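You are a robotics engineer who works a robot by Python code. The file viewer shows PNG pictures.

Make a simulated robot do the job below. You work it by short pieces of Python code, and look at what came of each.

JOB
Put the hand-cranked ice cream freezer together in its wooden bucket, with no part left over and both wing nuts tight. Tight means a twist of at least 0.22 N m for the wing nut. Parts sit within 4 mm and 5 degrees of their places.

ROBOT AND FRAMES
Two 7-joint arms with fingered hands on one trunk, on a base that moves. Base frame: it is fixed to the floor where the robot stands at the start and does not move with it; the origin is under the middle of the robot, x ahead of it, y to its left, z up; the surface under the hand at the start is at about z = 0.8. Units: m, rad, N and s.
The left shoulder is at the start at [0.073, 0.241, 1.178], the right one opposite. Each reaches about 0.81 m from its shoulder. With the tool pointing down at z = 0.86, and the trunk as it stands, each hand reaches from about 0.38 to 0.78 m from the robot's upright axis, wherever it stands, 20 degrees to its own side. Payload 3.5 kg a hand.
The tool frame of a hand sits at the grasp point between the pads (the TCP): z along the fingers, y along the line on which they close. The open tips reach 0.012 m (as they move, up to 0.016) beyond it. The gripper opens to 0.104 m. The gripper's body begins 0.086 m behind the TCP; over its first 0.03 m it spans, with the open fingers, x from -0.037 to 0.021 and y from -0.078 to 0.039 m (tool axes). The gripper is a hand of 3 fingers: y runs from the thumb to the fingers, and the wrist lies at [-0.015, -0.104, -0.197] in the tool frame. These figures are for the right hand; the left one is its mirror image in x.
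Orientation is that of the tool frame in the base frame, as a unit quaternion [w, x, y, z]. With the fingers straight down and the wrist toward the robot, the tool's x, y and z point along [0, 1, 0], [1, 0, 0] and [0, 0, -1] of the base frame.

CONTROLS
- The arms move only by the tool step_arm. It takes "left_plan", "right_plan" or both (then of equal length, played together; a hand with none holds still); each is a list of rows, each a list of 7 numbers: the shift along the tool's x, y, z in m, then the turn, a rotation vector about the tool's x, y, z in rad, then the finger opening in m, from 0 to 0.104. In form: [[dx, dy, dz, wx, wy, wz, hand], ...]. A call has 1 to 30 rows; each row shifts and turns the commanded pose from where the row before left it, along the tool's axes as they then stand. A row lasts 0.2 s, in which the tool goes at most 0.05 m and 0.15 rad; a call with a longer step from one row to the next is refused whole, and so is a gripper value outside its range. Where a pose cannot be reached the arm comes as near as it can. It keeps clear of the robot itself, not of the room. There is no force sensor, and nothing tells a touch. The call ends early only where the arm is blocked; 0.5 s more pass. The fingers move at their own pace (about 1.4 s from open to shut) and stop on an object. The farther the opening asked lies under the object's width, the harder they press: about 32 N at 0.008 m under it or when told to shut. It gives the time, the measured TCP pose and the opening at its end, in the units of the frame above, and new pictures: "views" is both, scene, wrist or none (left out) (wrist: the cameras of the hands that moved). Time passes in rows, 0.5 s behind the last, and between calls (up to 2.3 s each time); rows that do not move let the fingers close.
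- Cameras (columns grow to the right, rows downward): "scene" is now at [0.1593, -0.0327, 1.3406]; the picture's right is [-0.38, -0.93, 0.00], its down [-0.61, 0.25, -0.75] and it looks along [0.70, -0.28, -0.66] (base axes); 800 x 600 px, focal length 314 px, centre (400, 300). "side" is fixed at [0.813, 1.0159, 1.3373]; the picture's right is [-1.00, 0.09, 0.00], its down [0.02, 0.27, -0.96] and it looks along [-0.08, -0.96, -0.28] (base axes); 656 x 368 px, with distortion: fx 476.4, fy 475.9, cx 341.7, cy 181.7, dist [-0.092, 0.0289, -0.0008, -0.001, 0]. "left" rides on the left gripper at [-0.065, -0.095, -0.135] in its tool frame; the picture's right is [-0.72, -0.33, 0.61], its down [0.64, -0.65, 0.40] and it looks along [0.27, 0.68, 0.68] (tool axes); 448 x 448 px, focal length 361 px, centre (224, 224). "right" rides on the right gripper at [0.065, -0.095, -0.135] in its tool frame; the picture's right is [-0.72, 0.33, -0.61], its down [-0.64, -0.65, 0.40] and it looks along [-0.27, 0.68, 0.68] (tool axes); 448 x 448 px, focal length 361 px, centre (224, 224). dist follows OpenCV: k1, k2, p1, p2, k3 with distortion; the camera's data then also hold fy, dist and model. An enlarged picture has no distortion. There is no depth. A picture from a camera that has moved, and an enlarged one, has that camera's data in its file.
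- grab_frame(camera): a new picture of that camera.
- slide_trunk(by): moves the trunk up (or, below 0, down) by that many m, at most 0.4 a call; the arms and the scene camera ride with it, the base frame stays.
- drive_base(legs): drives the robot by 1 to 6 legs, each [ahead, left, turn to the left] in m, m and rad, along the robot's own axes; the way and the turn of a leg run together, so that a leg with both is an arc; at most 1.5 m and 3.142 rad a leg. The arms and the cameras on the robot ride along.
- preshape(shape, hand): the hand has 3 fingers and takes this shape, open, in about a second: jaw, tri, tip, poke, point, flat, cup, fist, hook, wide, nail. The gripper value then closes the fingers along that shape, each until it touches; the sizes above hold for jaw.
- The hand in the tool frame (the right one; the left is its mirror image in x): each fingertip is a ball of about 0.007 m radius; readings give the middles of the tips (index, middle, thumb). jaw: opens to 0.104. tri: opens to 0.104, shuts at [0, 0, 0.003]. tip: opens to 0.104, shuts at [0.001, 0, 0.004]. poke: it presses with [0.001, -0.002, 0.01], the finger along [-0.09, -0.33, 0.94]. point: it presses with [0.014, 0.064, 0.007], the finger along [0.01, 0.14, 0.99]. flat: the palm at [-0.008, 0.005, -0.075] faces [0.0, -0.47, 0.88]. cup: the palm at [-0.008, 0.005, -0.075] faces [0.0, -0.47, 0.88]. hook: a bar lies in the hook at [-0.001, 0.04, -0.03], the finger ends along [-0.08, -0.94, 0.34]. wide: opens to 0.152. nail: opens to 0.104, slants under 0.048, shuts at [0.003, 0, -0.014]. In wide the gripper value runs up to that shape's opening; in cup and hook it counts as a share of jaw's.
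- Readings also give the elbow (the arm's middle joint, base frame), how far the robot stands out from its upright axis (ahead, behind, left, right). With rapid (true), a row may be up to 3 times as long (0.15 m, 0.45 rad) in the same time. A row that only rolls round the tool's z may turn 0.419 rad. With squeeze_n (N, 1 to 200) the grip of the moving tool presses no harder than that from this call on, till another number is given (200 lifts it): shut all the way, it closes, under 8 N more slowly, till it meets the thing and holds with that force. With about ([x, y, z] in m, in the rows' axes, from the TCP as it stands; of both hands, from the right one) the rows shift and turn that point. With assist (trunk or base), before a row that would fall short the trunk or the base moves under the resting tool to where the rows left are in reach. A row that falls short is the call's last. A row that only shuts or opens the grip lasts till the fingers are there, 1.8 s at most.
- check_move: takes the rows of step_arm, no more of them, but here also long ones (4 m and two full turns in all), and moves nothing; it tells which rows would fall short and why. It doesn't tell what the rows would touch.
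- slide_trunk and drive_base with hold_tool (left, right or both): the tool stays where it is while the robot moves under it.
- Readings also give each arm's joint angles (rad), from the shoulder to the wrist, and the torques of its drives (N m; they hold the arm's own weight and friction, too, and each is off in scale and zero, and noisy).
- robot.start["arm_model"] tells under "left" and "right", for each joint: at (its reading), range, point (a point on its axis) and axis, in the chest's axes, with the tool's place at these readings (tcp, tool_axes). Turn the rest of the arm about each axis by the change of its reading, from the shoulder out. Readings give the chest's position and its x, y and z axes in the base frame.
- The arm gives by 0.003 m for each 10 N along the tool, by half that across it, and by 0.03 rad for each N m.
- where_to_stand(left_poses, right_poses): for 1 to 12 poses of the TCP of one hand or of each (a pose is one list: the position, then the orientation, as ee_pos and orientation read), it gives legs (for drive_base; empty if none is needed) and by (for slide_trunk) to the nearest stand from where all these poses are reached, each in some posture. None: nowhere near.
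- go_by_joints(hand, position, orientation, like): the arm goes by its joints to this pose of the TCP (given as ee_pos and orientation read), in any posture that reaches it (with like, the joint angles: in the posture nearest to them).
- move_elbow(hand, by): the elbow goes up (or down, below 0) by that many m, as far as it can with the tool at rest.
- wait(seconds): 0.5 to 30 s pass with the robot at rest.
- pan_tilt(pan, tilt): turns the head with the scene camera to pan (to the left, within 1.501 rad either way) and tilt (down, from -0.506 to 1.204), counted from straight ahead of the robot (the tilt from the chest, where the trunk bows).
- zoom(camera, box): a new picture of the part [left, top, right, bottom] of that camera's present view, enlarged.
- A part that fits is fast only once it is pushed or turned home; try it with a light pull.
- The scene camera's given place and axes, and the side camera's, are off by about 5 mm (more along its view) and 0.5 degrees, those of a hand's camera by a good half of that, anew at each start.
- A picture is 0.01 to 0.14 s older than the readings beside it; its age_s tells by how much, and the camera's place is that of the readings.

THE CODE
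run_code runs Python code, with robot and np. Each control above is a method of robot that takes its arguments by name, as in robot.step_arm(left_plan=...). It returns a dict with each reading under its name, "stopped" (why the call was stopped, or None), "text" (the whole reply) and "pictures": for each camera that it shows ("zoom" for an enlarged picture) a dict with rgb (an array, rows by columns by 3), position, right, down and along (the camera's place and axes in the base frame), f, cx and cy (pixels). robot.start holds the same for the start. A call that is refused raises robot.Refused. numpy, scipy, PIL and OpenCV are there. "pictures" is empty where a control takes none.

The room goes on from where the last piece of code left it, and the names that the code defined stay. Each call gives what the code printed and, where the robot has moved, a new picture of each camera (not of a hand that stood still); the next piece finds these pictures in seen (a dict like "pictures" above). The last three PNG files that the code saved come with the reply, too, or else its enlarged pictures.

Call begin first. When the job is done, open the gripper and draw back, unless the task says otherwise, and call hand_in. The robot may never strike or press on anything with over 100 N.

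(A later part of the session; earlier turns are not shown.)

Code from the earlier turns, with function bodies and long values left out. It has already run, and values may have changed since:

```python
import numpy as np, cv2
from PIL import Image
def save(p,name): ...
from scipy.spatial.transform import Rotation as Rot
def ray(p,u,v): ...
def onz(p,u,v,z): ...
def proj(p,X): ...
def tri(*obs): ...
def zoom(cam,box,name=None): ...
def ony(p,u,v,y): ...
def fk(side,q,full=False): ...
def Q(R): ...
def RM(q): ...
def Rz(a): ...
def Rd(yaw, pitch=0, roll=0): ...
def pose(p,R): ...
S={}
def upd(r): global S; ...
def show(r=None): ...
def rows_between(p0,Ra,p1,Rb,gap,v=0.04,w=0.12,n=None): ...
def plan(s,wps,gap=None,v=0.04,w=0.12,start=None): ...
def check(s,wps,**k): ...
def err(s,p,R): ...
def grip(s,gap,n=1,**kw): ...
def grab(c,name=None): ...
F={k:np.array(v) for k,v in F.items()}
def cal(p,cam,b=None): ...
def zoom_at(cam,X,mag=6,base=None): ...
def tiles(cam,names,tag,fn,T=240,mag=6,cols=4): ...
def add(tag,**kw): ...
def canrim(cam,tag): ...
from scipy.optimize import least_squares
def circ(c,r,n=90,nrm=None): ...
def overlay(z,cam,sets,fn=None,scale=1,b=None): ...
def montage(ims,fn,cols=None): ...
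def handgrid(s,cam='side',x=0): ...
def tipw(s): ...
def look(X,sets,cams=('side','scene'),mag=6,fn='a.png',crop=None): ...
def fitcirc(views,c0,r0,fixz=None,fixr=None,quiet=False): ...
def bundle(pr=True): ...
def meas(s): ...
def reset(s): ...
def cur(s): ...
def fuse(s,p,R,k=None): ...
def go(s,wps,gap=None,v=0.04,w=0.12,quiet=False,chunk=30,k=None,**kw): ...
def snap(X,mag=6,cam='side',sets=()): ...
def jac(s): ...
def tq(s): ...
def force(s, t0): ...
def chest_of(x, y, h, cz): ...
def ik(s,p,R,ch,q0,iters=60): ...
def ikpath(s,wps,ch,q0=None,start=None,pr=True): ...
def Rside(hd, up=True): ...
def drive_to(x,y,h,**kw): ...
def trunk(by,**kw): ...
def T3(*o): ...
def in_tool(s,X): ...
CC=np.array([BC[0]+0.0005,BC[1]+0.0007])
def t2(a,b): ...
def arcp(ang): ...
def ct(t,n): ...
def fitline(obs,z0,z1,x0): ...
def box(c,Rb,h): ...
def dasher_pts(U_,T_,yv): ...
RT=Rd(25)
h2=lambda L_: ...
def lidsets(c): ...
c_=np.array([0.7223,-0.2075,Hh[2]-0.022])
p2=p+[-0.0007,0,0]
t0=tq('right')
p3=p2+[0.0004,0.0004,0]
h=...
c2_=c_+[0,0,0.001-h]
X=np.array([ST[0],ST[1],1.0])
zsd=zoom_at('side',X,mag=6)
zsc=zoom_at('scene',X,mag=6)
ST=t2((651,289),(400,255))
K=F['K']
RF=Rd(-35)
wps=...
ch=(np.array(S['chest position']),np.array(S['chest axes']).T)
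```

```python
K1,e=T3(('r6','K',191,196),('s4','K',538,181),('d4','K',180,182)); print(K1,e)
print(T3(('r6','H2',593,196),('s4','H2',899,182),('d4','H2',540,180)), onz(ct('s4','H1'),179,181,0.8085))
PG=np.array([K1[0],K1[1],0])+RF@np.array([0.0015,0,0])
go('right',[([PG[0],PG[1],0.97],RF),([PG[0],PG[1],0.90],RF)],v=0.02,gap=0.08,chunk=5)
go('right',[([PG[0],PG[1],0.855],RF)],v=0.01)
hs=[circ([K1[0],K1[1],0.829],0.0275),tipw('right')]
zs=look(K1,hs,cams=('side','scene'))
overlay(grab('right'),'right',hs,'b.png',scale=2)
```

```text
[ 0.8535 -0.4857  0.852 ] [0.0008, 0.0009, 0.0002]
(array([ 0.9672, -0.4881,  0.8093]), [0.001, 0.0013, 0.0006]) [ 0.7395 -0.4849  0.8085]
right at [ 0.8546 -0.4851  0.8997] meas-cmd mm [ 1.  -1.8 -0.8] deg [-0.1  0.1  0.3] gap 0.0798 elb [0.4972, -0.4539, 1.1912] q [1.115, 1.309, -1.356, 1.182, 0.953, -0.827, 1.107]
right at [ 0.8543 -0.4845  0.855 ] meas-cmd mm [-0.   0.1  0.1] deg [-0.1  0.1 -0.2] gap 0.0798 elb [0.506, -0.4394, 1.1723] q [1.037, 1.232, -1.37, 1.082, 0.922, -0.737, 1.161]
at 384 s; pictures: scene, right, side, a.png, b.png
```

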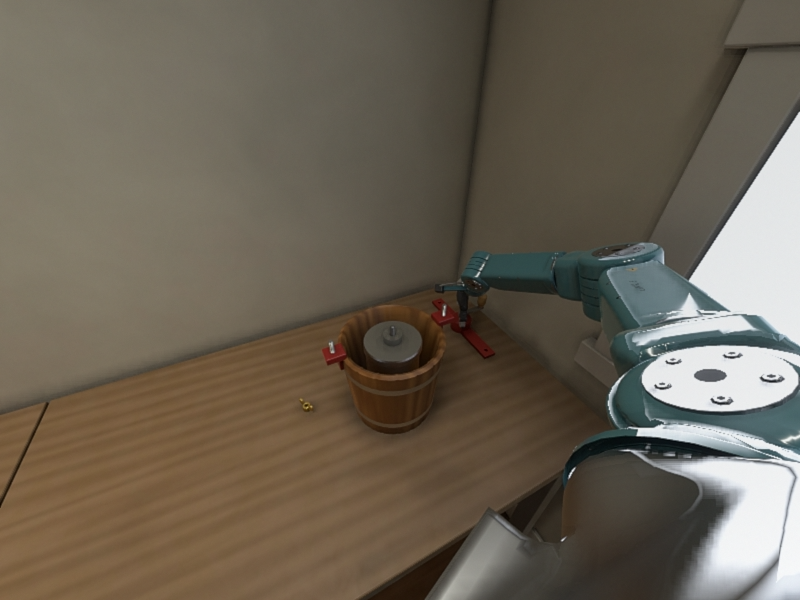

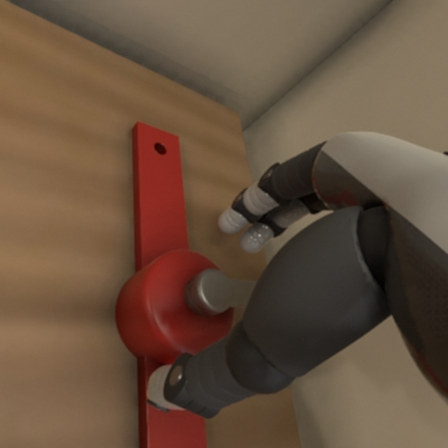

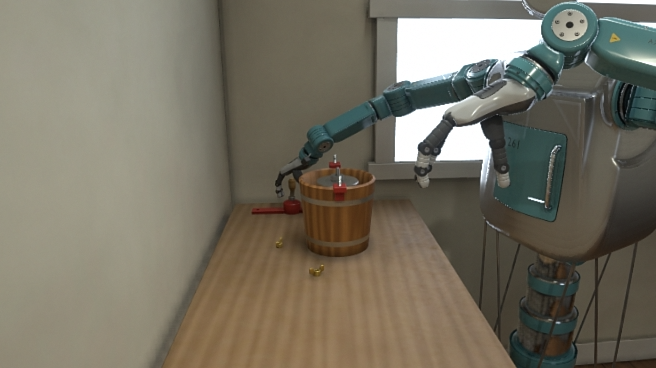

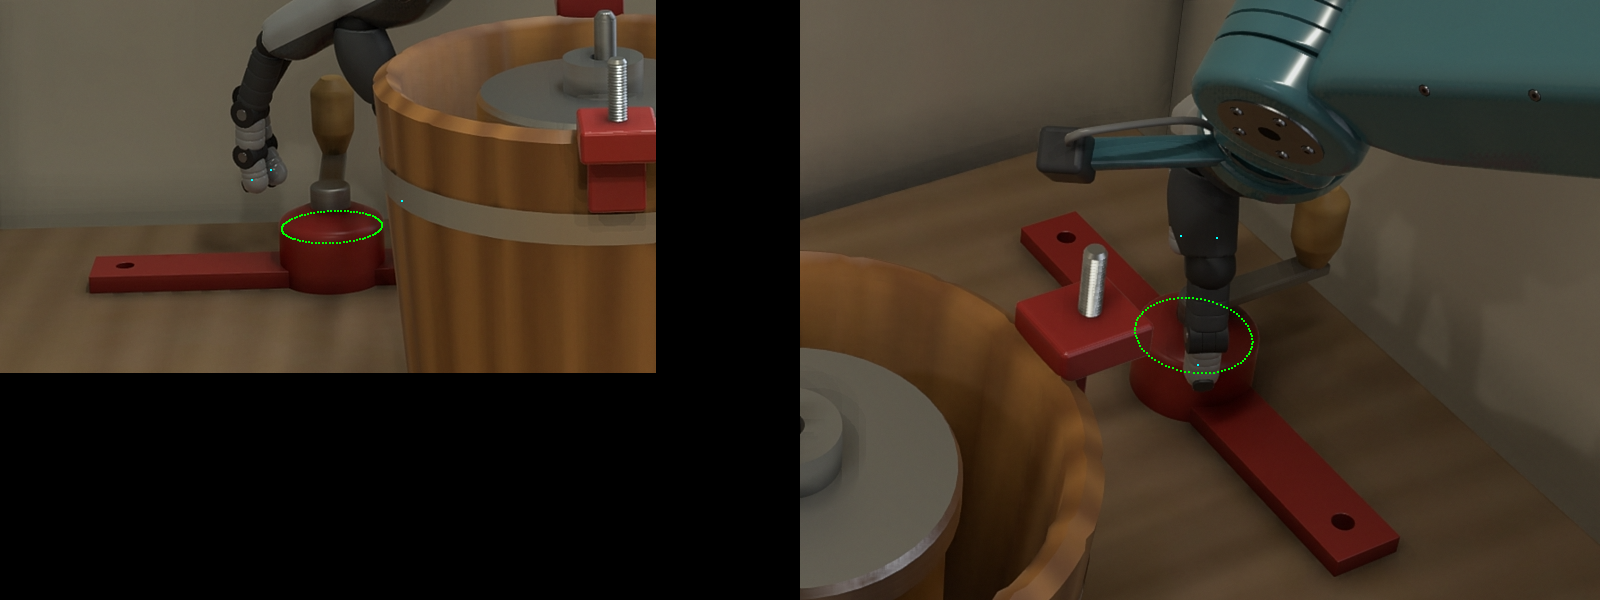

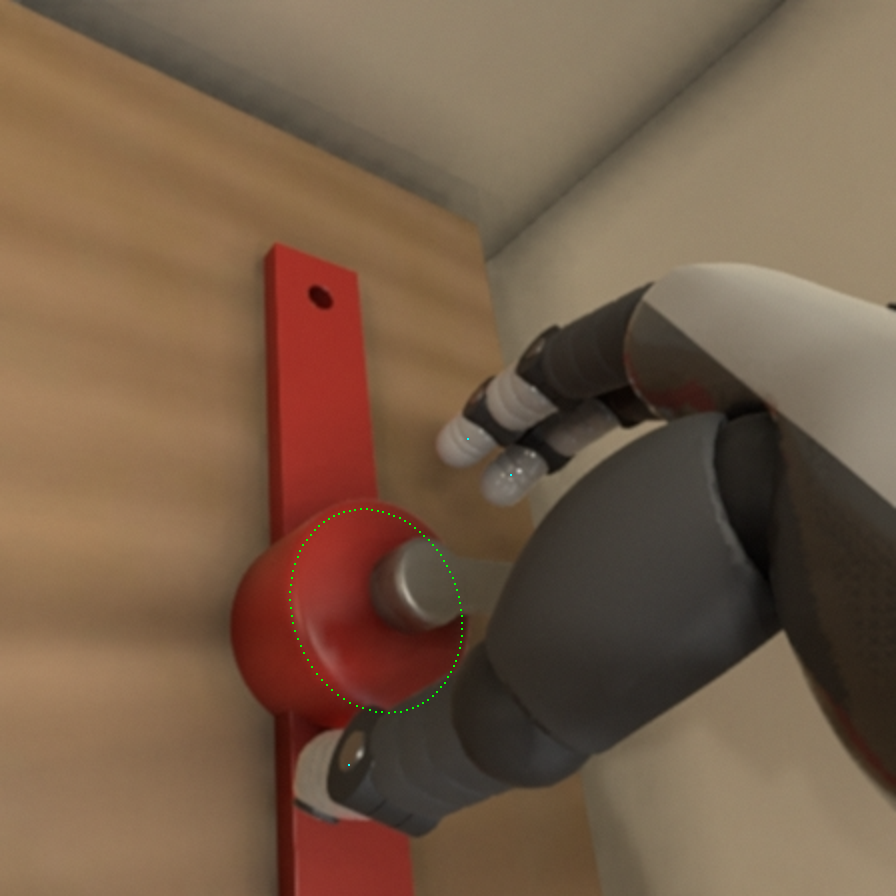

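```python
go('right',[([PG[0]+0.0005,PG[1]-0.0007,0.832],RF)],v=0.006,quiet=True); t0=tq('right')
for z in (0.827,0.8225):
    go('right',[([PG[0]+0.0005,PG[1]-0.0007,z],RF)],v=0.003,quiet=True,k=0); f=force('right',t0); print(z,S['right_ee_pos'],f)
    if f[2]>3.5: break
grip('right',0.0,n=5,squeeze_n=28)
ims=[overlay(grab('right'),'right',[])]
go('right',[([PG[0]+0.0005,PG[1]-0.0007,0.84],RF)],v=0.004); print(S['right_fingertips'])
ims.append(overlay(grab('right'),'right',[])); montage(ims,'a.png')
zs=look(K1,[],cams=('side','scene'),fn='b.png')
```

```text
0.827 [0.8565, -0.4851, 0.8276] [-1.7561  0.3329  3.4045]
0.8225 [0.8562, -0.4859, 0.8228] [-2.0789  0.9658  3.4954]
right gap 0.0441 tips [[0.0059, 0.031, 0.0039], [-0.0114, 0.0303, 0.0037], [0.0, -0.033, 0.0025]] pos [0.8563, -0.4864, 0.8227]
right at [ 0.8555 -0.4848  0.8399] meas-cmd mm [ 3.5  1.9 -0.3] deg [-0.1  0.1 -0.2] gap 0.0434 elb [0.5134, -0.4341, 1.1624] q [1.009, 1.194, -1.356, 1.023, 0.92, -0.703, 1.152]
[[0.0059, 0.031, 0.0039], [-0.0114, 0.0303, 0.0037], [0.0, -0.033, 0.0025]]
at 391 s; pictures: scene, right, side, a.png, b.png
```

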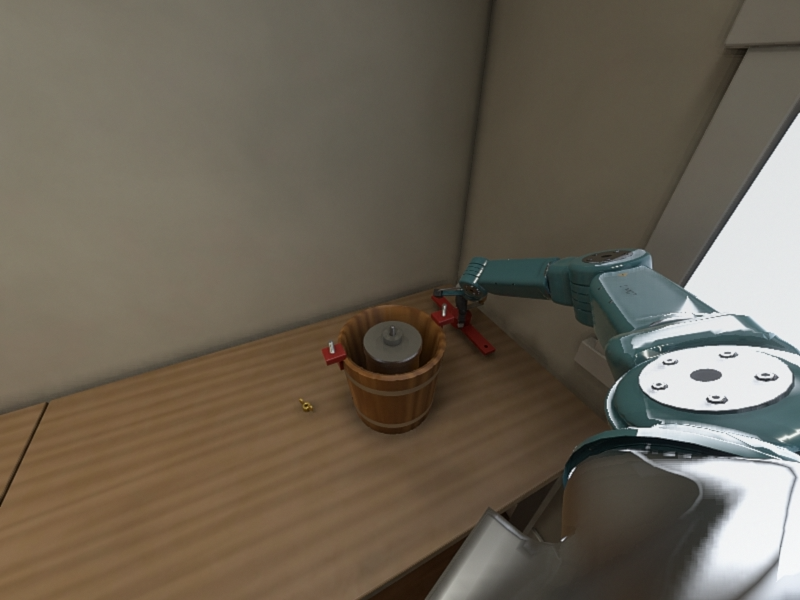

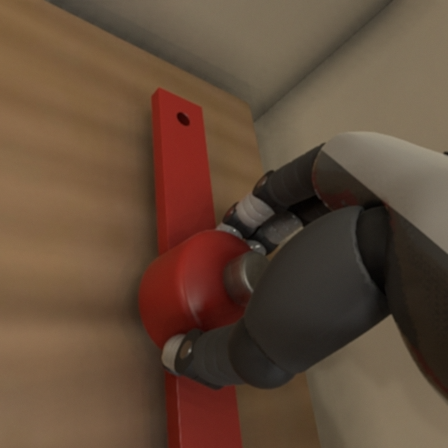

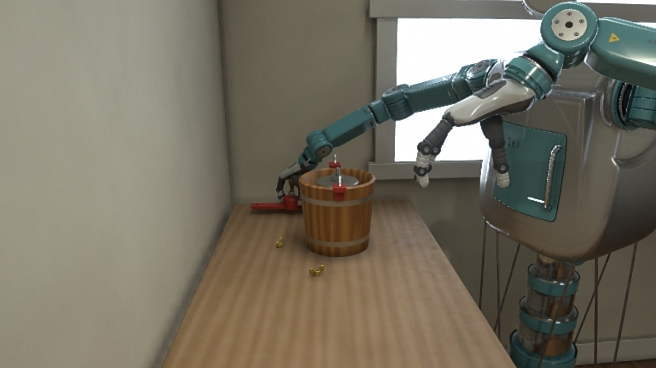

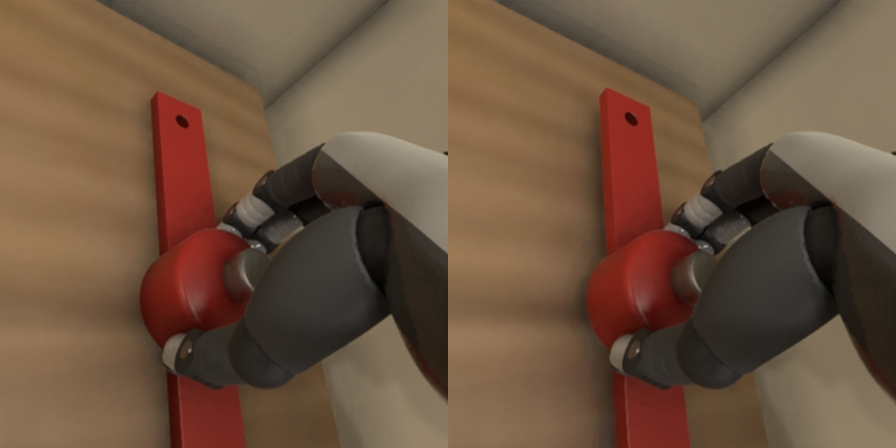

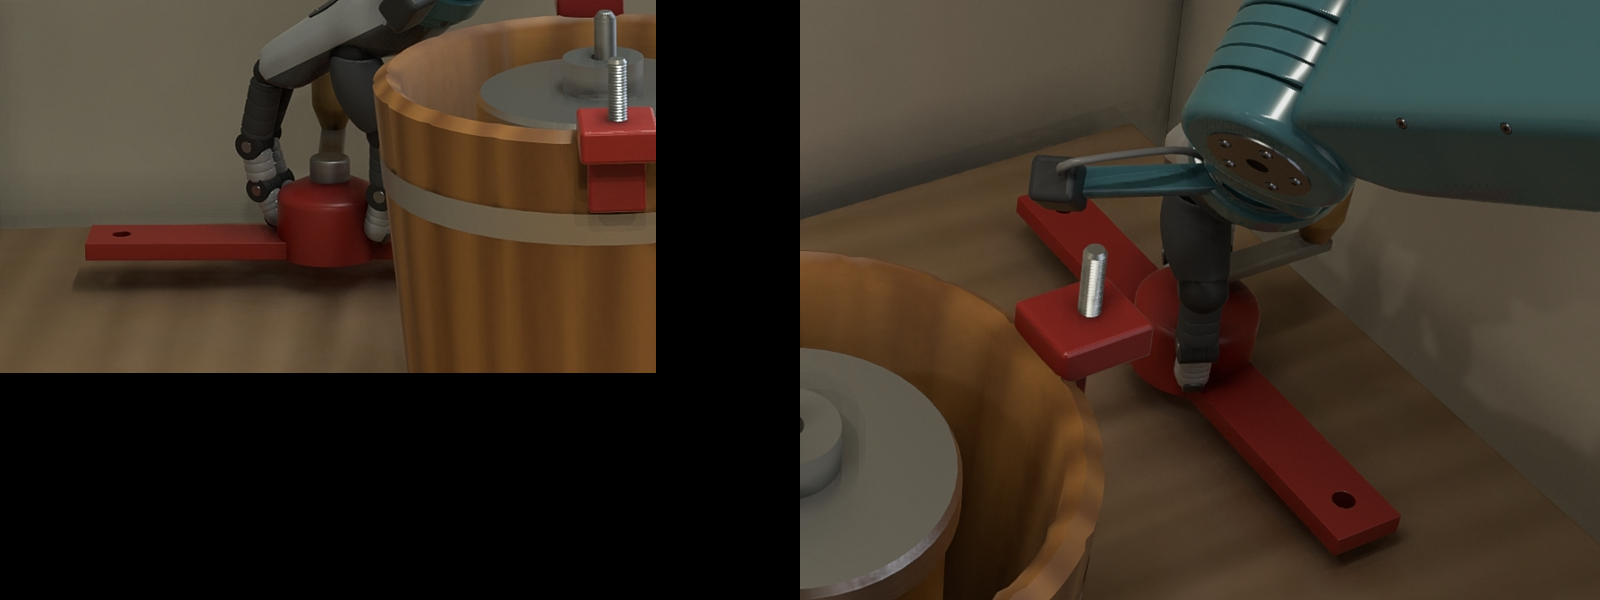

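```python
p,R=cur('right')
go('right',[([p[0],p[1],0.92],RF)],v=0.012); ims=[overlay(grab('right'),'right',[])]
go('right',[([p[0],p[1]+0.02,1.09],RF)],v=0.02,chunk=5); ims.append(overlay(grab('right'),'right',[]))
RF2=Rd(55.2)
go('right',[([0.81,-0.36,1.095],RF),([0.76,-0.27,1.095],Rd(10)),([CC[0],CC[1],1.095],RF2)],v=0.02,w=0.06,chunk=6); ims.append(overlay(grab('right'),'right',[]))
montage(ims,'a.png'); print(S['right_fingertips'])
upd(robot.pan_tilt(pan=-0.7,tilt=0.6))
```

```text
right at [ 0.8556 -0.4848  0.9195] meas-cmd mm [ 0.5  0.1 -2.5] deg [-0.1  0.1 -0.2] gap 0.0428 elb [0.4933, -0.4594, 1.1974] q [1.159, 1.335, -1.353, 1.225, 0.962, -0.88, 1.098]
right at [ 0.8552 -0.4647  1.0901] meas-cmd mm [-1.7  0.7  0.5] deg [-0.1  0.1  0.3] gap 0.0427 elb [0.4877, -0.4668, 1.2365] q [1.431, 1.393, -1.121, 1.384, 0.99, -1.36, 0.892]
right at [ 0.724 -0.207  1.095] meas-cmd mm [-1.1  0.9  0. ] deg [-0.  -0.1  0.1] gap 0.0425 elb [0.465, -0.482, 1.2407] q [1.349, 1.48, -1.065, 1.983, 1.723, -1.115, -0.171]
[[0.0065, 0.0302, 0.0041], [-0.0107, 0.0312, 0.0039], [0.0002, -0.0325, 0.0025]]
at 407 s; pictures: scene, right, side, a.png
```

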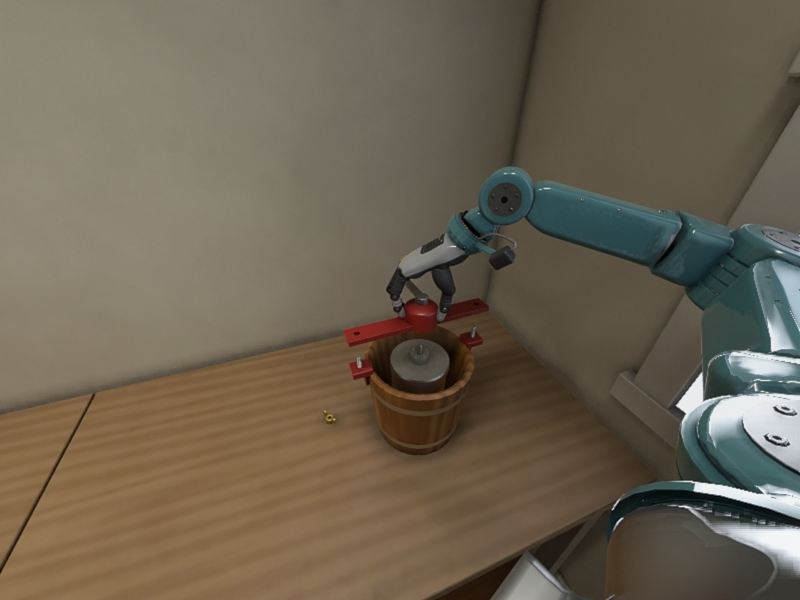

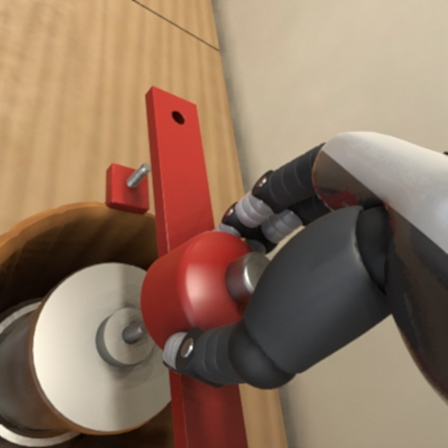

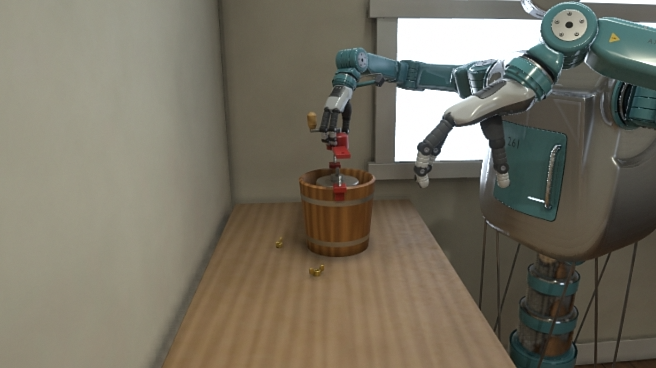

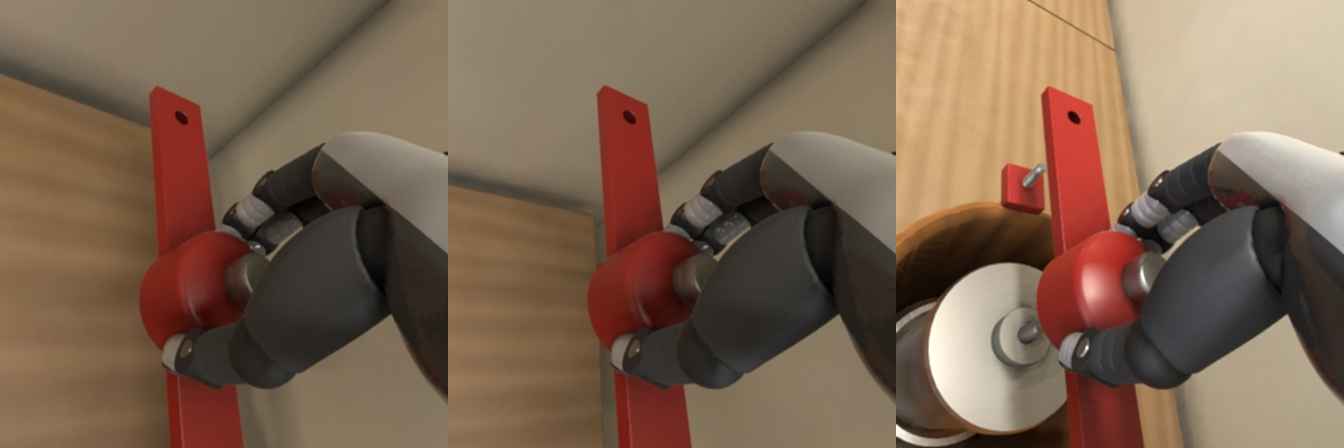

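```python
go('right',[([CC[0],CC[1],1.067],RF2)],v=0.008)
def frame_views():
    global zA,zB,zS,zR
    p,R=cur('right')
    zA=zoom_at('scene',[F['A'][0],F['A'][1],p[2]-0.03],mag=6); zB=zoom_at('scene',[F['B'][0],F['B'][1],p[2]-0.03],mag=6)
    zS=zoom_at('side',[F['A'][0],F['A'][1]-0.05,p[2]-0.025],mag=6); zR=zoom('right',[90,70,250,230])
frame_views()
def up2(z,box=None,s=2):
    im=Image.fromarray(z['rgb'].astype(np.uint8))
    if box: im=im.crop(box)
    return im.resize((im.width*s,im.height*s),Image.BICUBIC)
montage([up2(zA,(200,100,600,500)),up2(zB,(200,100,600,500))],'a.png'); up2(zS).save('b.png'); up2(zR).save('c.png')
```

```text
right at [ 0.7244 -0.2072  1.0671] meas-cmd mm [ 1.1 -0.3  0.6] deg [-0.1 -0.1  0.1] gap 0.0425 elb [0.46, -0.4794, 1.2374] q [1.29, 1.489, -1.1, 1.984, 1.695, -1.031, -0.194]
at 408 s; pictures: scene, right, side, a.png, b.png, c.png
```

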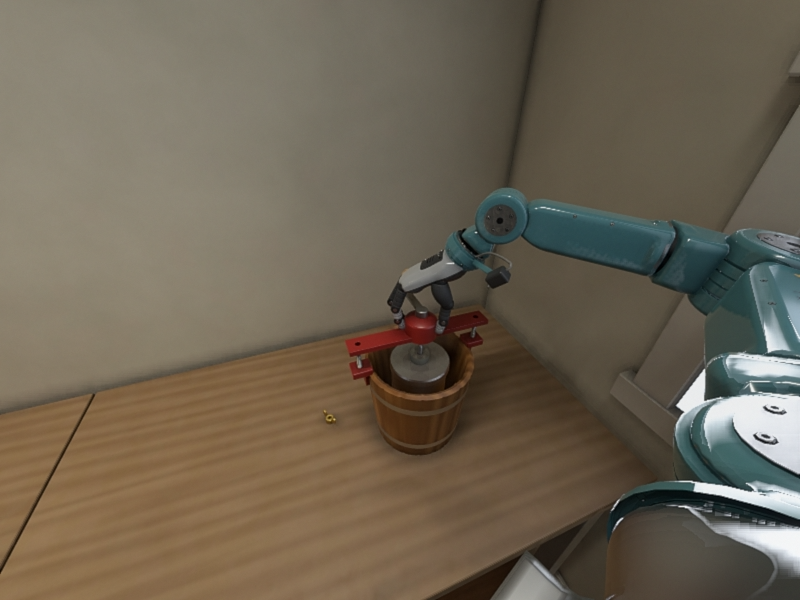

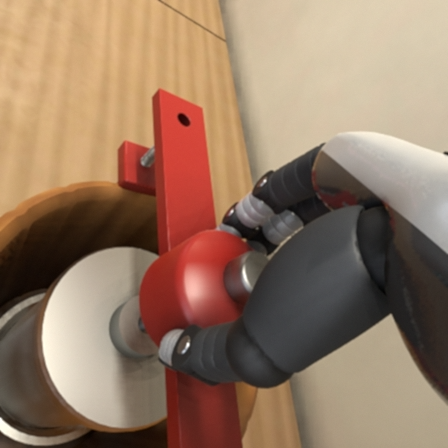

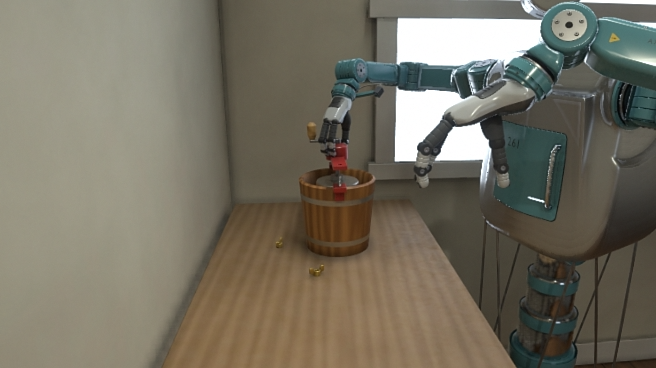

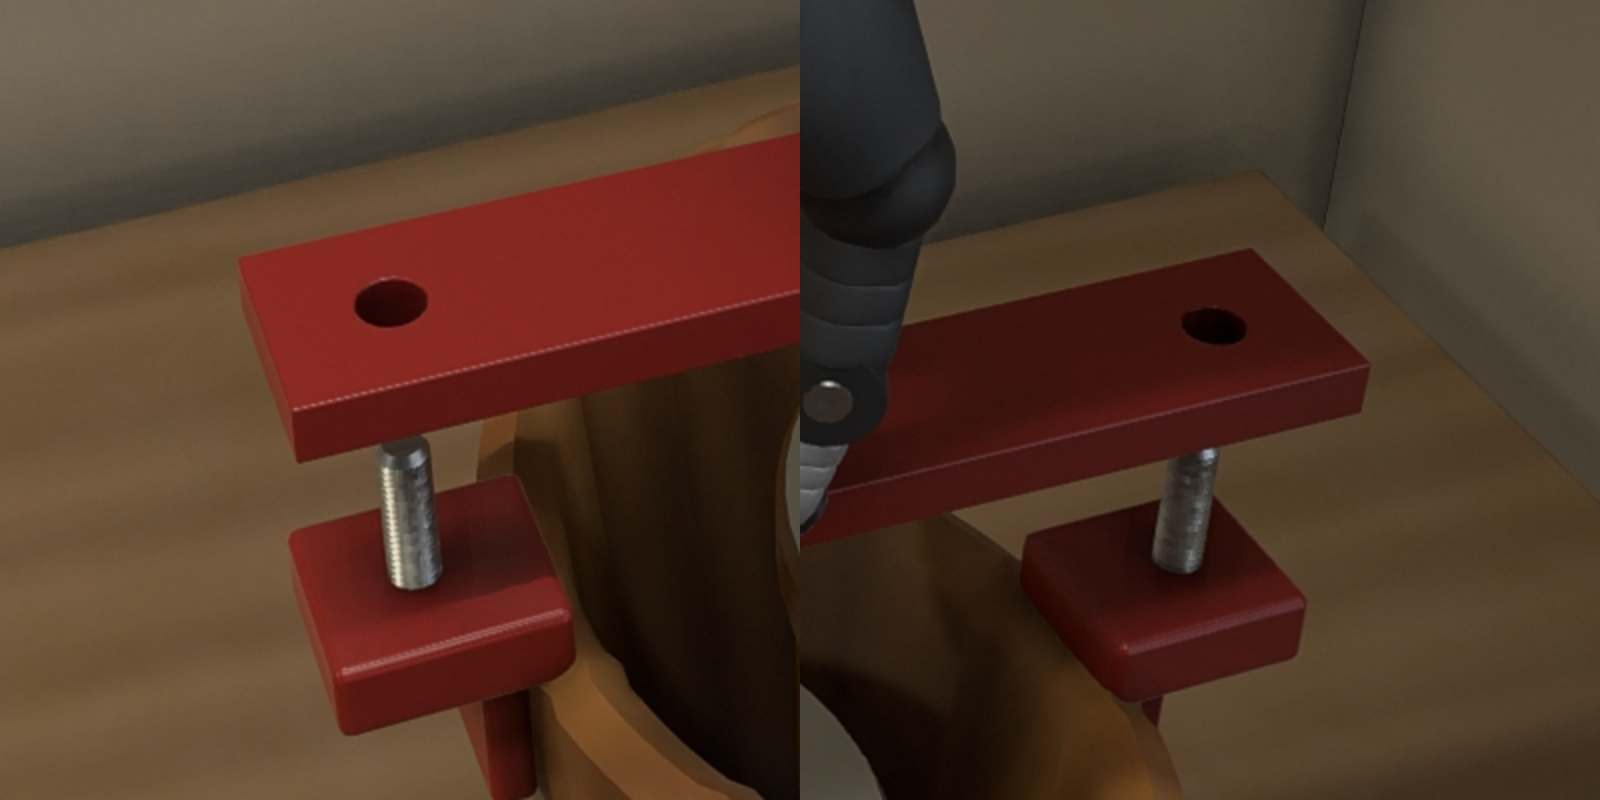

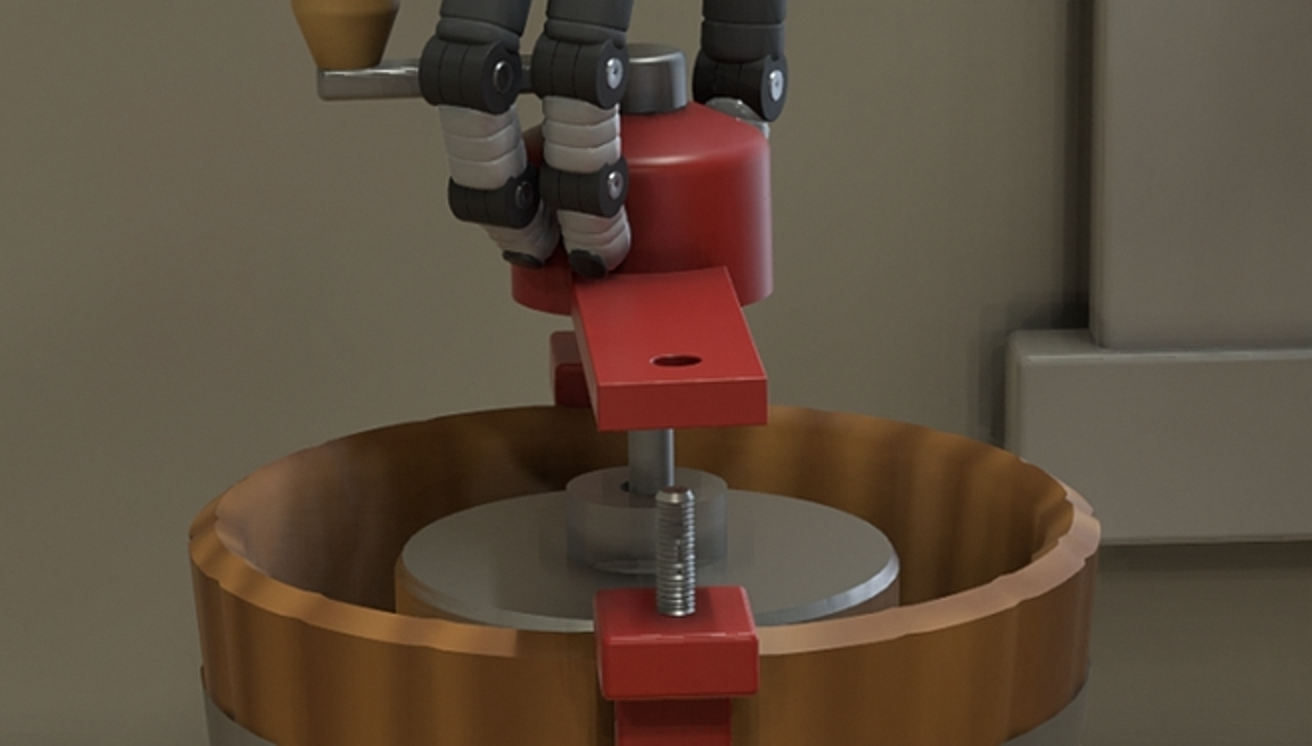

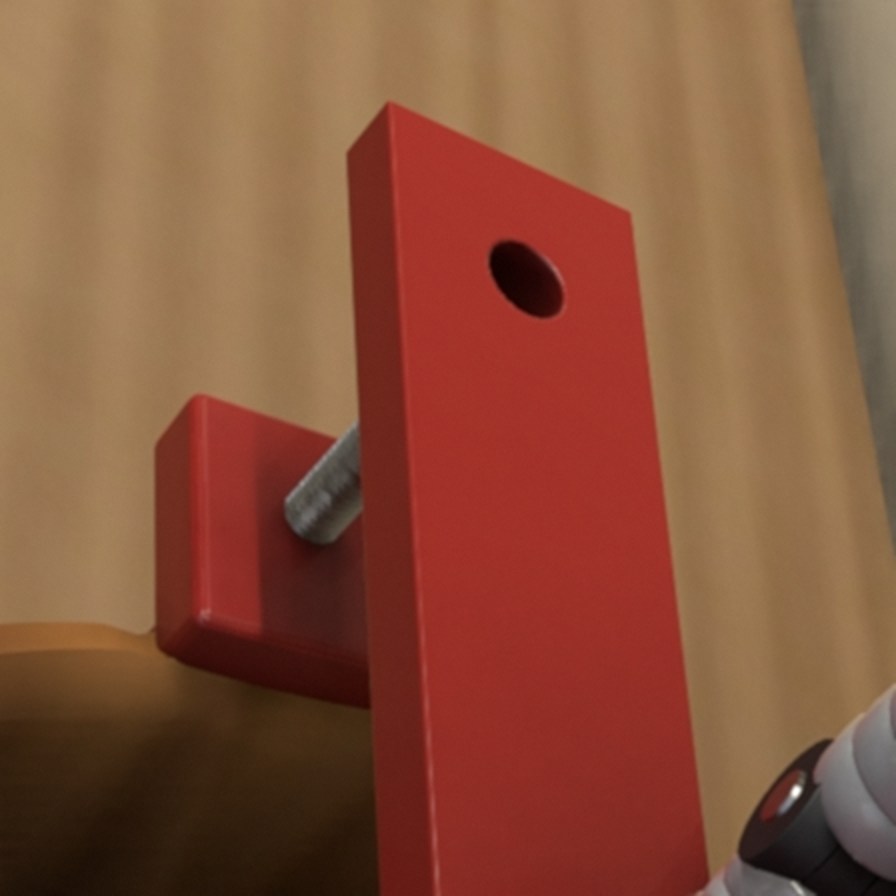

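```python
DIM=dict(L=0.13,W=0.016,t=0.009)
def fitframe(pts,edges,hous,freeDim=False,x0=None):
    # pts: (cam,name,u,v); edges: (cam,sw,top,u,v); hous: (cam,side,u,v) silhouettes of the housing
    def model(x):
        Rb=Rot.from_rotvec(x[3:6]).as_matrix(); L_,W_,t_=(x[6:9] if freeDim else (DIM['L'],DIM['W'],DIM['t']))
        def P(w,u,n): return x[:3]+Rb@np.array([w,u,n])
        N={'hA':P(0,0.114,0),'hB':P(0,-0.114,0)}
        for e,su in (('A',1),('B',-1)):
            for f_,sw in (('f',1),('n',-1)):
                N[e+f_+'t']=P(sw*W_,su*L_,0); N[e+f_+'b']=P(sw*W_,su*L_,-t_)
        return Rb,P,N,W_,t_
    def res(x):
        Rb,P,N,W_,t_=model(x); out=[]
        for q,n,u,v in pts:
            o,d=ray(q,u,v); w=(2.0 if n[0]=='h' else 1.0)*(0.4 if q['f']<1500 else 1); X=N[n]-o; e=X-d*(X@d); out+=list(w*1000*e)
        for q,sw,top,u,v in edges:
            o,d=ray(q,u,v); n_=np.cross(d,Rb[:,1]); n_/=np.linalg.norm(n_); out.append((0.4 if q['f']<1500 else 1)*1000*(P(sw*W_,0,0 if top else -t_)-o)@n_)
        for q,u,v in hous:
            o,d=ray(q,u,v); n_=np.cross(d,Rb[:,2]); n_/=np.linalg.norm(n_); out.append(2*1000*(x[:3]-o)@n_)
        return np.array(out)
    x0=list(x0 if x0 is not None else [CC[0],CC[1],1.052,0,0,-0.02])+([DIM['L'],DIM['W'],DIM['t']] if freeDim else [])
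    o=least_squares(res,x0,x_scale=0.001); Rb,P,N,W_,t_=model(o.x)
    if freeDim: DIM.update(L=o.x[6],W=o.x[7],t=o.x[8]); print(DIM)
    print('rms',np.sqrt(np.mean(o.fun**2)).round(2),'max',np.abs(o.fun).max().round(2),'centre',o.x[:3],'rot deg',np.degrees(o.x[3:6]),'hA',N['hA'],'hB',N['hB'])
    return o.x[:3],Rb,N
cA,cB,cS,cR=cal(zA,'scene'),cal(zB,'scene'),cal(zS,'side'),cal(zR,'right')
mA=lambda u,v:(200+u/2,100+v/2); mB=lambda u,v:(200+(u-800)/2,100+v/2); mS=lambda u,v:(u/2,v/2)
pts=[(cA,'hA',*mA(391,302)),(cA,'Aft',*mA(239,258)),(cA,'Ant',*mA(295,409)),(cA,'Anb',*mA(299,463)),
 (cB,'hB',*mB(1214,326)),(cB,'Bft',*mB(1252,248)),(cB,'Bnt',*mB(1370,365)),(cB,'Bnb',*mB(1362,411)),
 (cS,'hA',*mS(677,360)),(cS,'Aft',*mS(598,384)),(cS,'Ant',*mS(767,378)),(cS,'Afb',*mS(600,431)),(cS,'Anb',*mS(767,425))]
edges=[(cS,-1,1,*mS(727,267)),(cS,1,1,*mS(575,286)),(cA,1,1,*mA(799,133)),(cA,-1,1,*mA(799,291))]
hous=[(cS,*mS(642,290))]
fc,Rb,N=fitframe(pts,edges,hous,True)
sA,e=tri((cA,*mA(403,447)),(cS,*mS(675,492))); print('stud A',sA,e,F['A'])
print('stud B base via scene',onz(cB,*mB(1178,561),1.0035),'A base',tri((cA,*mA(414,575)),(cS,*mS(677,610))))
print('hand cam hole',proj(cR,N['hA'])*2,proj(cR,N['Ant'])*2,proj(cR,N['Aft'])*2)
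```

```text
{'L': np.float64(0.13194191561817434), 'W': np.float64(0.01677956938154484), 't': np.float64(0.009590566687004134)}
rms 0.18 max 0.62 centre [ 0.7237 -0.2081  1.0539] rot deg [ 1.3159  0.6757 -0.8345] hA [ 0.7254 -0.0941  1.0565] hB [ 0.722  -0.322   1.0513]
stud A [ 0.7257 -0.0936  1.0289] [0.0002, 0.0002] [ 0.7259 -0.0937  1.029 ]
stud B base via scene [ 0.7209 -0.3222  1.0035] A base (array([ 0.7254, -0.0932,  1.0038]), [0.0004, 0.0004])
hand cam hole [521.254  274.1436] [383.5681  94.3732] [626.2737 205.7427]
at 408 s; pictures: none, as the robot has not moved
```

```python
def correct(fc,Rb,tc,ty=np.radians(-1.15)):
    p,R=cur('right'); dR=Rz(ty)@Rb.T
    return np.array(tc)+dR@(p-fc), dR@R
p1,R1=correct(fc,Rb,[0.7234,-0.2077,1.0425])
go('right',[(p1+[0,0,0.008],R1),(p1,R1)],v=0.003,w=0.01,k=0)
upd(robot.wait(seconds=0.5))
frame_views()
montage([up2(zA,(200,100,600,500)),up2(zB,(200,100,600,500))],'a.png'); up2(zS).save('b.png')
```

```text
right at [ 0.724  -0.2065  1.0557] meas-cmd mm [-1.7  0.6  0.2] deg [ 0.1  0.4 -0.2] gap 0.0424 elb [0.4633, -0.4816, 1.2355] q [1.272, 1.489, -1.112, 2.011, 1.642, -1.014, -0.157]
at 410 s; pictures: scene, right, side, a.png, b.png
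```

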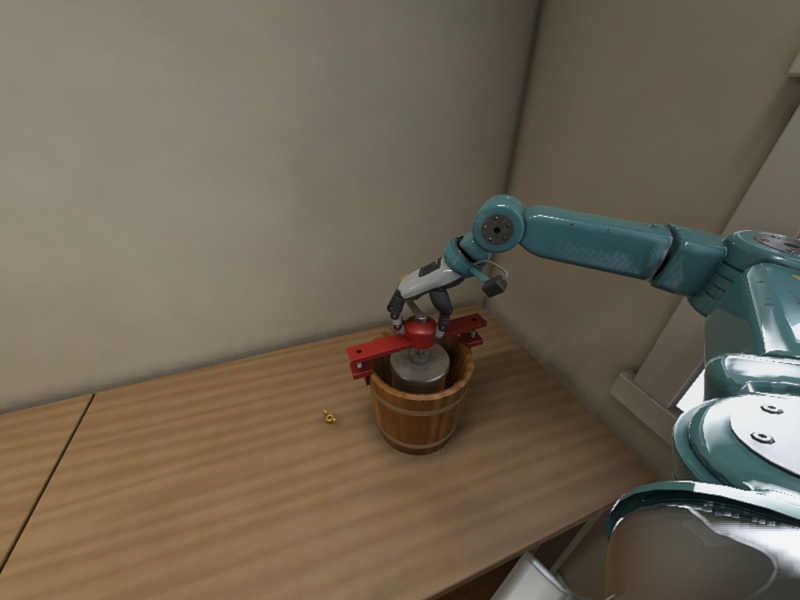

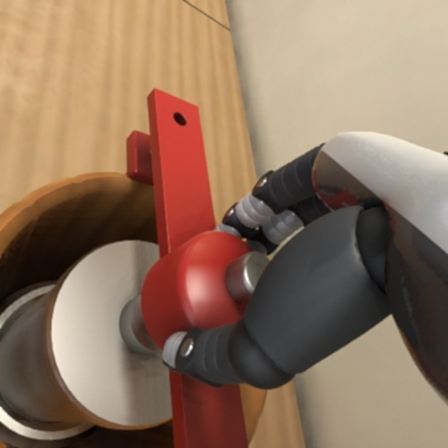

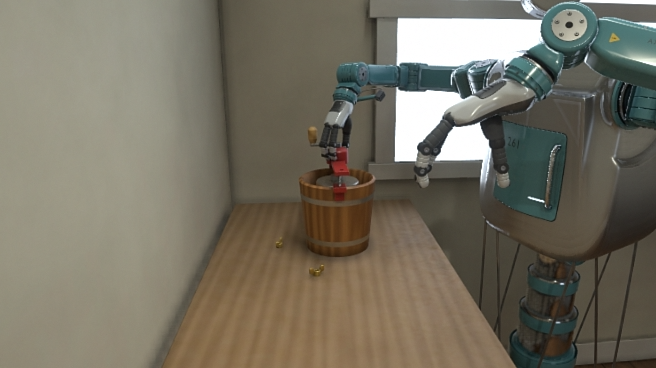

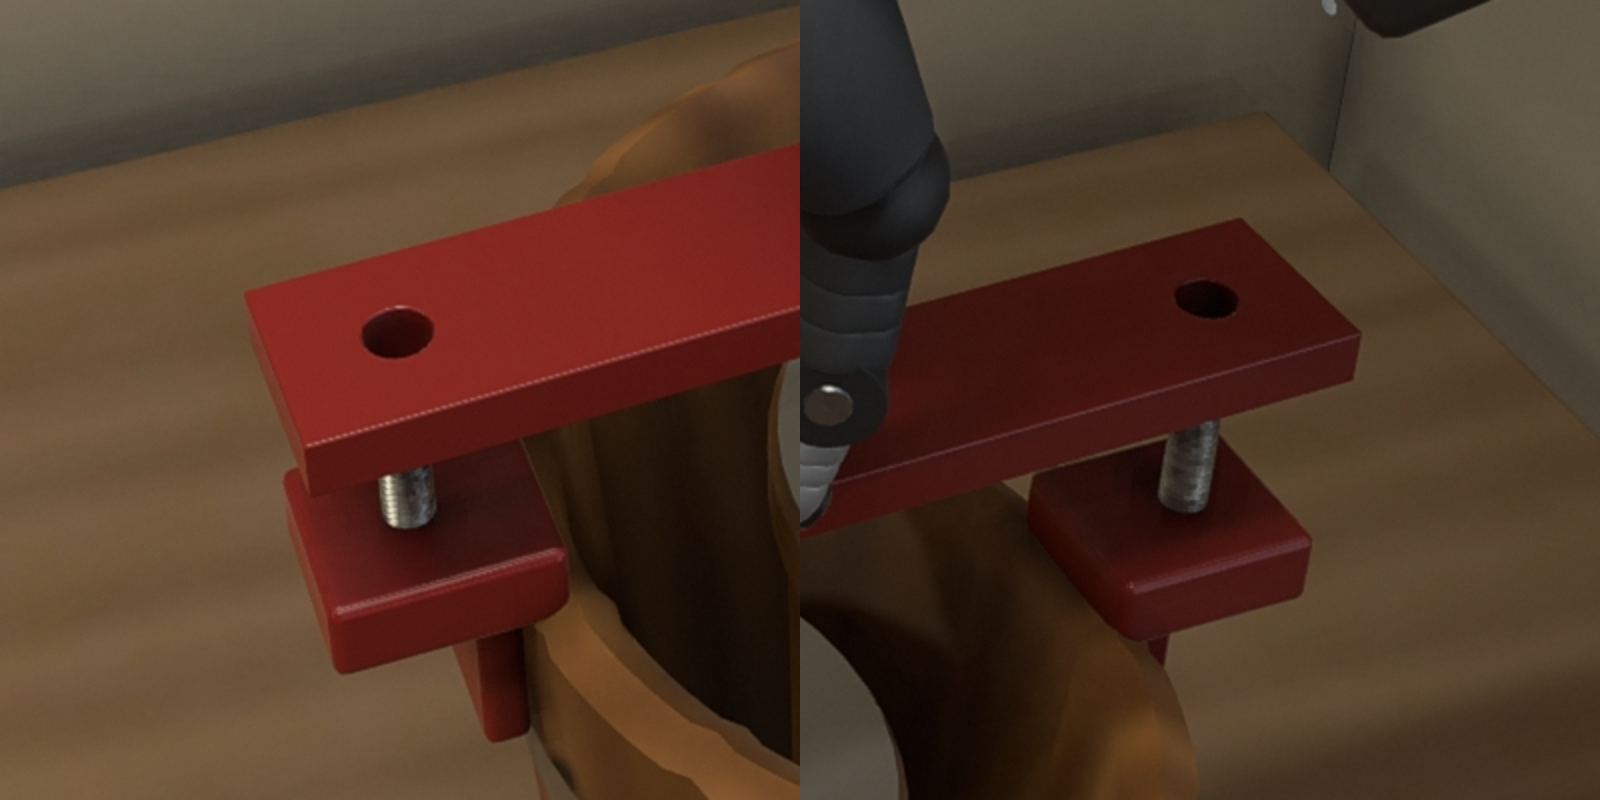

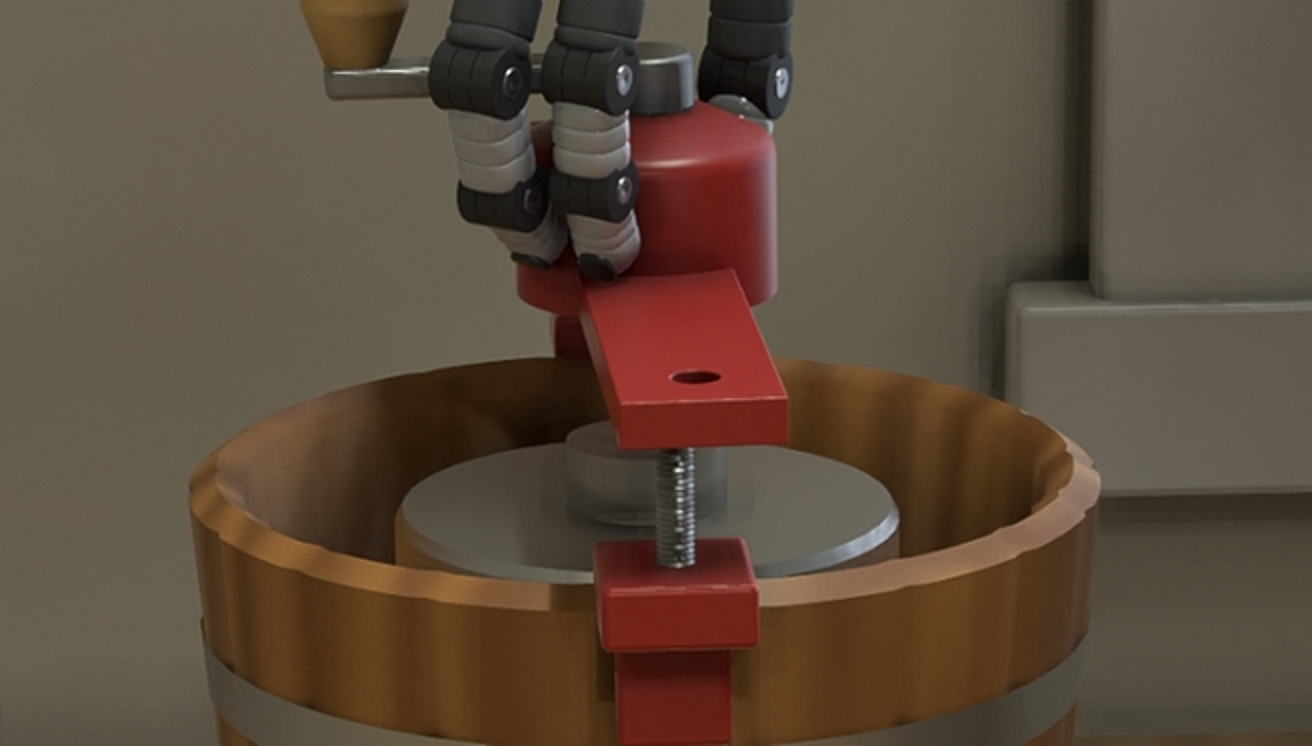

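```python
cA,cB,cS,cR=cal(zA,'scene'),cal(zB,'scene'),cal(zS,'side'),cal(zR,'right')
pts=[(cA,'hA',*mA(397,332)),(cA,'Aft',*mA(245,294)),(cA,'Ant',*mA(307,446)),(cA,'Anb',*mA(310,497)),
 (cB,'hB',*mB(1206,299)),(cB,'Bft',*mB(1242,217)),(cB,'Bnt',*mB(1361,332)),(cB,'Bnb',*mB(1353,379)),
 (cS,'hA',*mS(694,377)),(cS,'Aft',*mS(619,403)),(cS,'Ant',*mS(788,398)),(cS,'Afb',*mS(620,449)),(cS,'Anb',*mS(789,443))]
edges=[(cS,-1,1,*mS(735,269)),(cS,1,1,*mS(582,288)),(cA,1,1,*mA(799,143)),(cA,-1,1,*mA(799,306))]
hous=[(cS,*mS(648,290))]
fc,Rb,N=fitframe(pts,edges,hous)
print('A base',tri((cA,*mA(408,514)),(cS,*mS(677,562))),'B base',onz(cB,*mB(1184,500),1.0035))
print(S['right_fingertips'])
# automatic hole finder for quick repeats
def holefind(z,cam,X,rad=0.012):
    q=cal(z,cam); u,v=proj(q,X); r=int(rad*q['f']/np.linalg.norm(X-q['position']))
    x0,y0=max(0,int(u-r)),max(0,int(v-r*0.8)); sub=z['rgb'][y0:int(v+r*0.8),x0:int(u+r),0].astype(np.float32); sub=cv2.GaussianBlur(sub,(0,0),0.7)
    bg=np.median(sub); lo=np.percentile(sub,2); m=(sub<(bg+lo)/2+0.1*(bg-lo)).astype(np.uint8)
    n,lab,st_,ce=cv2.connectedComponentsWithStats(m); best=None
    for i in range(1,n):
        if st_[i,4]<25: continue
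        d=np.hypot(ce[i,0]+x0-u,ce[i,1]+y0-v)
        if best is None or d<best[0]: best=(d,ce[i,0]+x0+0.5,ce[i,1]+y0+0.5,st_[i,4])
    return best[1:]
print(holefind(zA,'scene',N['hA']),mA(397,332),holefind(zB,'scene',N['hB']),mB(1206,299),holefind(zS,'side',N['hA'],0.009),mS(694,377))
```

```text
rms 0.19 max 0.48 centre [ 0.7226 -0.2077  1.0434] rot deg [-0.2397  0.6295  0.4417] hA [ 0.7217 -0.0937  1.0429] hB [ 0.7235 -0.3217  1.0438]
A base (array([ 0.7254, -0.0932,  1.0038]), [0.0004, 0.0004]) B base [ 0.721  -0.3223  1.0035]
[[0.0061, 0.0303, 0.0042], [-0.0118, 0.031, 0.0046], [0.001, -0.0319, 0.0035]]
(np.float64(398.6822094691535), np.float64(267.0896700143472), np.int32(697)) (398.5, 266.0) (np.float64(403.4385593220339), np.float64(249.89406779661016), np.int32(472)) (403.0, 249.5) (np.float64(348.3360655737705), np.float64(188.90983606557376), np.int32(122)) (347.0, 188.5)
at 410 s; pictures: none, as the robot has not moved
```

```python
SA=np.array([0.7256,-0.0935]); SB=np.array([0.7211,-0.3219]); TY=np.arctan2(-(SA-SB)[0],(SA-SB)[1]); TC=(SA+SB)/2
def automeas(hA,hB,cpred):
    frame_views(); cA,cB,cS=cal(zA,'scene'),cal(zB,'scene'),cal(zS,'side')
    a_=holefind(zA,'scene',hA); b_=holefind(zB,'scene',hB); s_=holefind(zS,'side',hA,0.009)
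    XA,e=tri((cA,a_[0],a_[1]-0.7),(cS,s_[0]-1.0,s_[1]-0.3))
    o,d=ray(cB,b_[0]-0.3,b_[1]-0.3); t_=(2*cpred-XA-o)@d; XB=o+t_*d
    print('hA',XA,e,'hB',XB,'miss',np.round((XB-(2*cpred-XA))*1000,1),'errA',np.round((XA[:2]-SA)*1000,1),'errB',np.round((XB[:2]-SB)*1000,1),'areas',a_[2],b_[2],s_[2])
    return XA,XB
tc=np.array([TC[0],TC[1],1.0422])
p1,R1=correct(fc,Rb,tc,TY)
go('right',[(p1,R1)],v=0.003,w=0.008,k=0); upd(robot.wait(seconds=0.5))
ub=Rz(TY)@np.array([0,0.114,0])
XA,XB=automeas(tc+ub,tc-ub,tc); print(S['right_fingertips'])
upd(robot.wait(seconds=1.0))
XA,XB=automeas(tc+ub,tc-ub,tc); print(S['right_fingertips'])
montage([up2(zA,(200,100,600,500)),up2(zB,(200,100,600,500))],'a.png'); up2(zS).save('b.png')
```

```text
right at [ 0.7246 -0.2066  1.0546] meas-cmd mm [-0.1  0.2  0.2] deg [-0.1  0.   0. ] gap 0.0422 elb [0.4593, -0.481, 1.2344] q [1.264, 1.497, -1.117, 2.028, 1.606, -0.988, -0.119]
hA [ 0.724  -0.0942  1.0398] [0.0001, 0.0001] hB [ 0.7226 -0.3206  1.044 ] miss [-0.1  0.5 -0.6] errA [-1.6 -0.7] errB [1.5 1.3] areas 696 480 122
[[0.0061, 0.0303, 0.0042], [-0.0118, 0.0311, 0.0035], [-0.0012, -0.0315, 0.0028]]
hA [ 0.724  -0.0942  1.0399] [0.0001, 0.0001] hB [ 0.7227 -0.3206  1.044 ] miss [ 0.   0.6 -0.5] errA [-1.6 -0.7] errB [1.6 1.3] areas 697 480 126
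[[0.0061, 0.0303, 0.0042], [-0.0109, 0.0313, 0.0042], [-0.0012, -0.0315, 0.0028]]
at 413 s; pictures: scene, side, a.png, b.png
```

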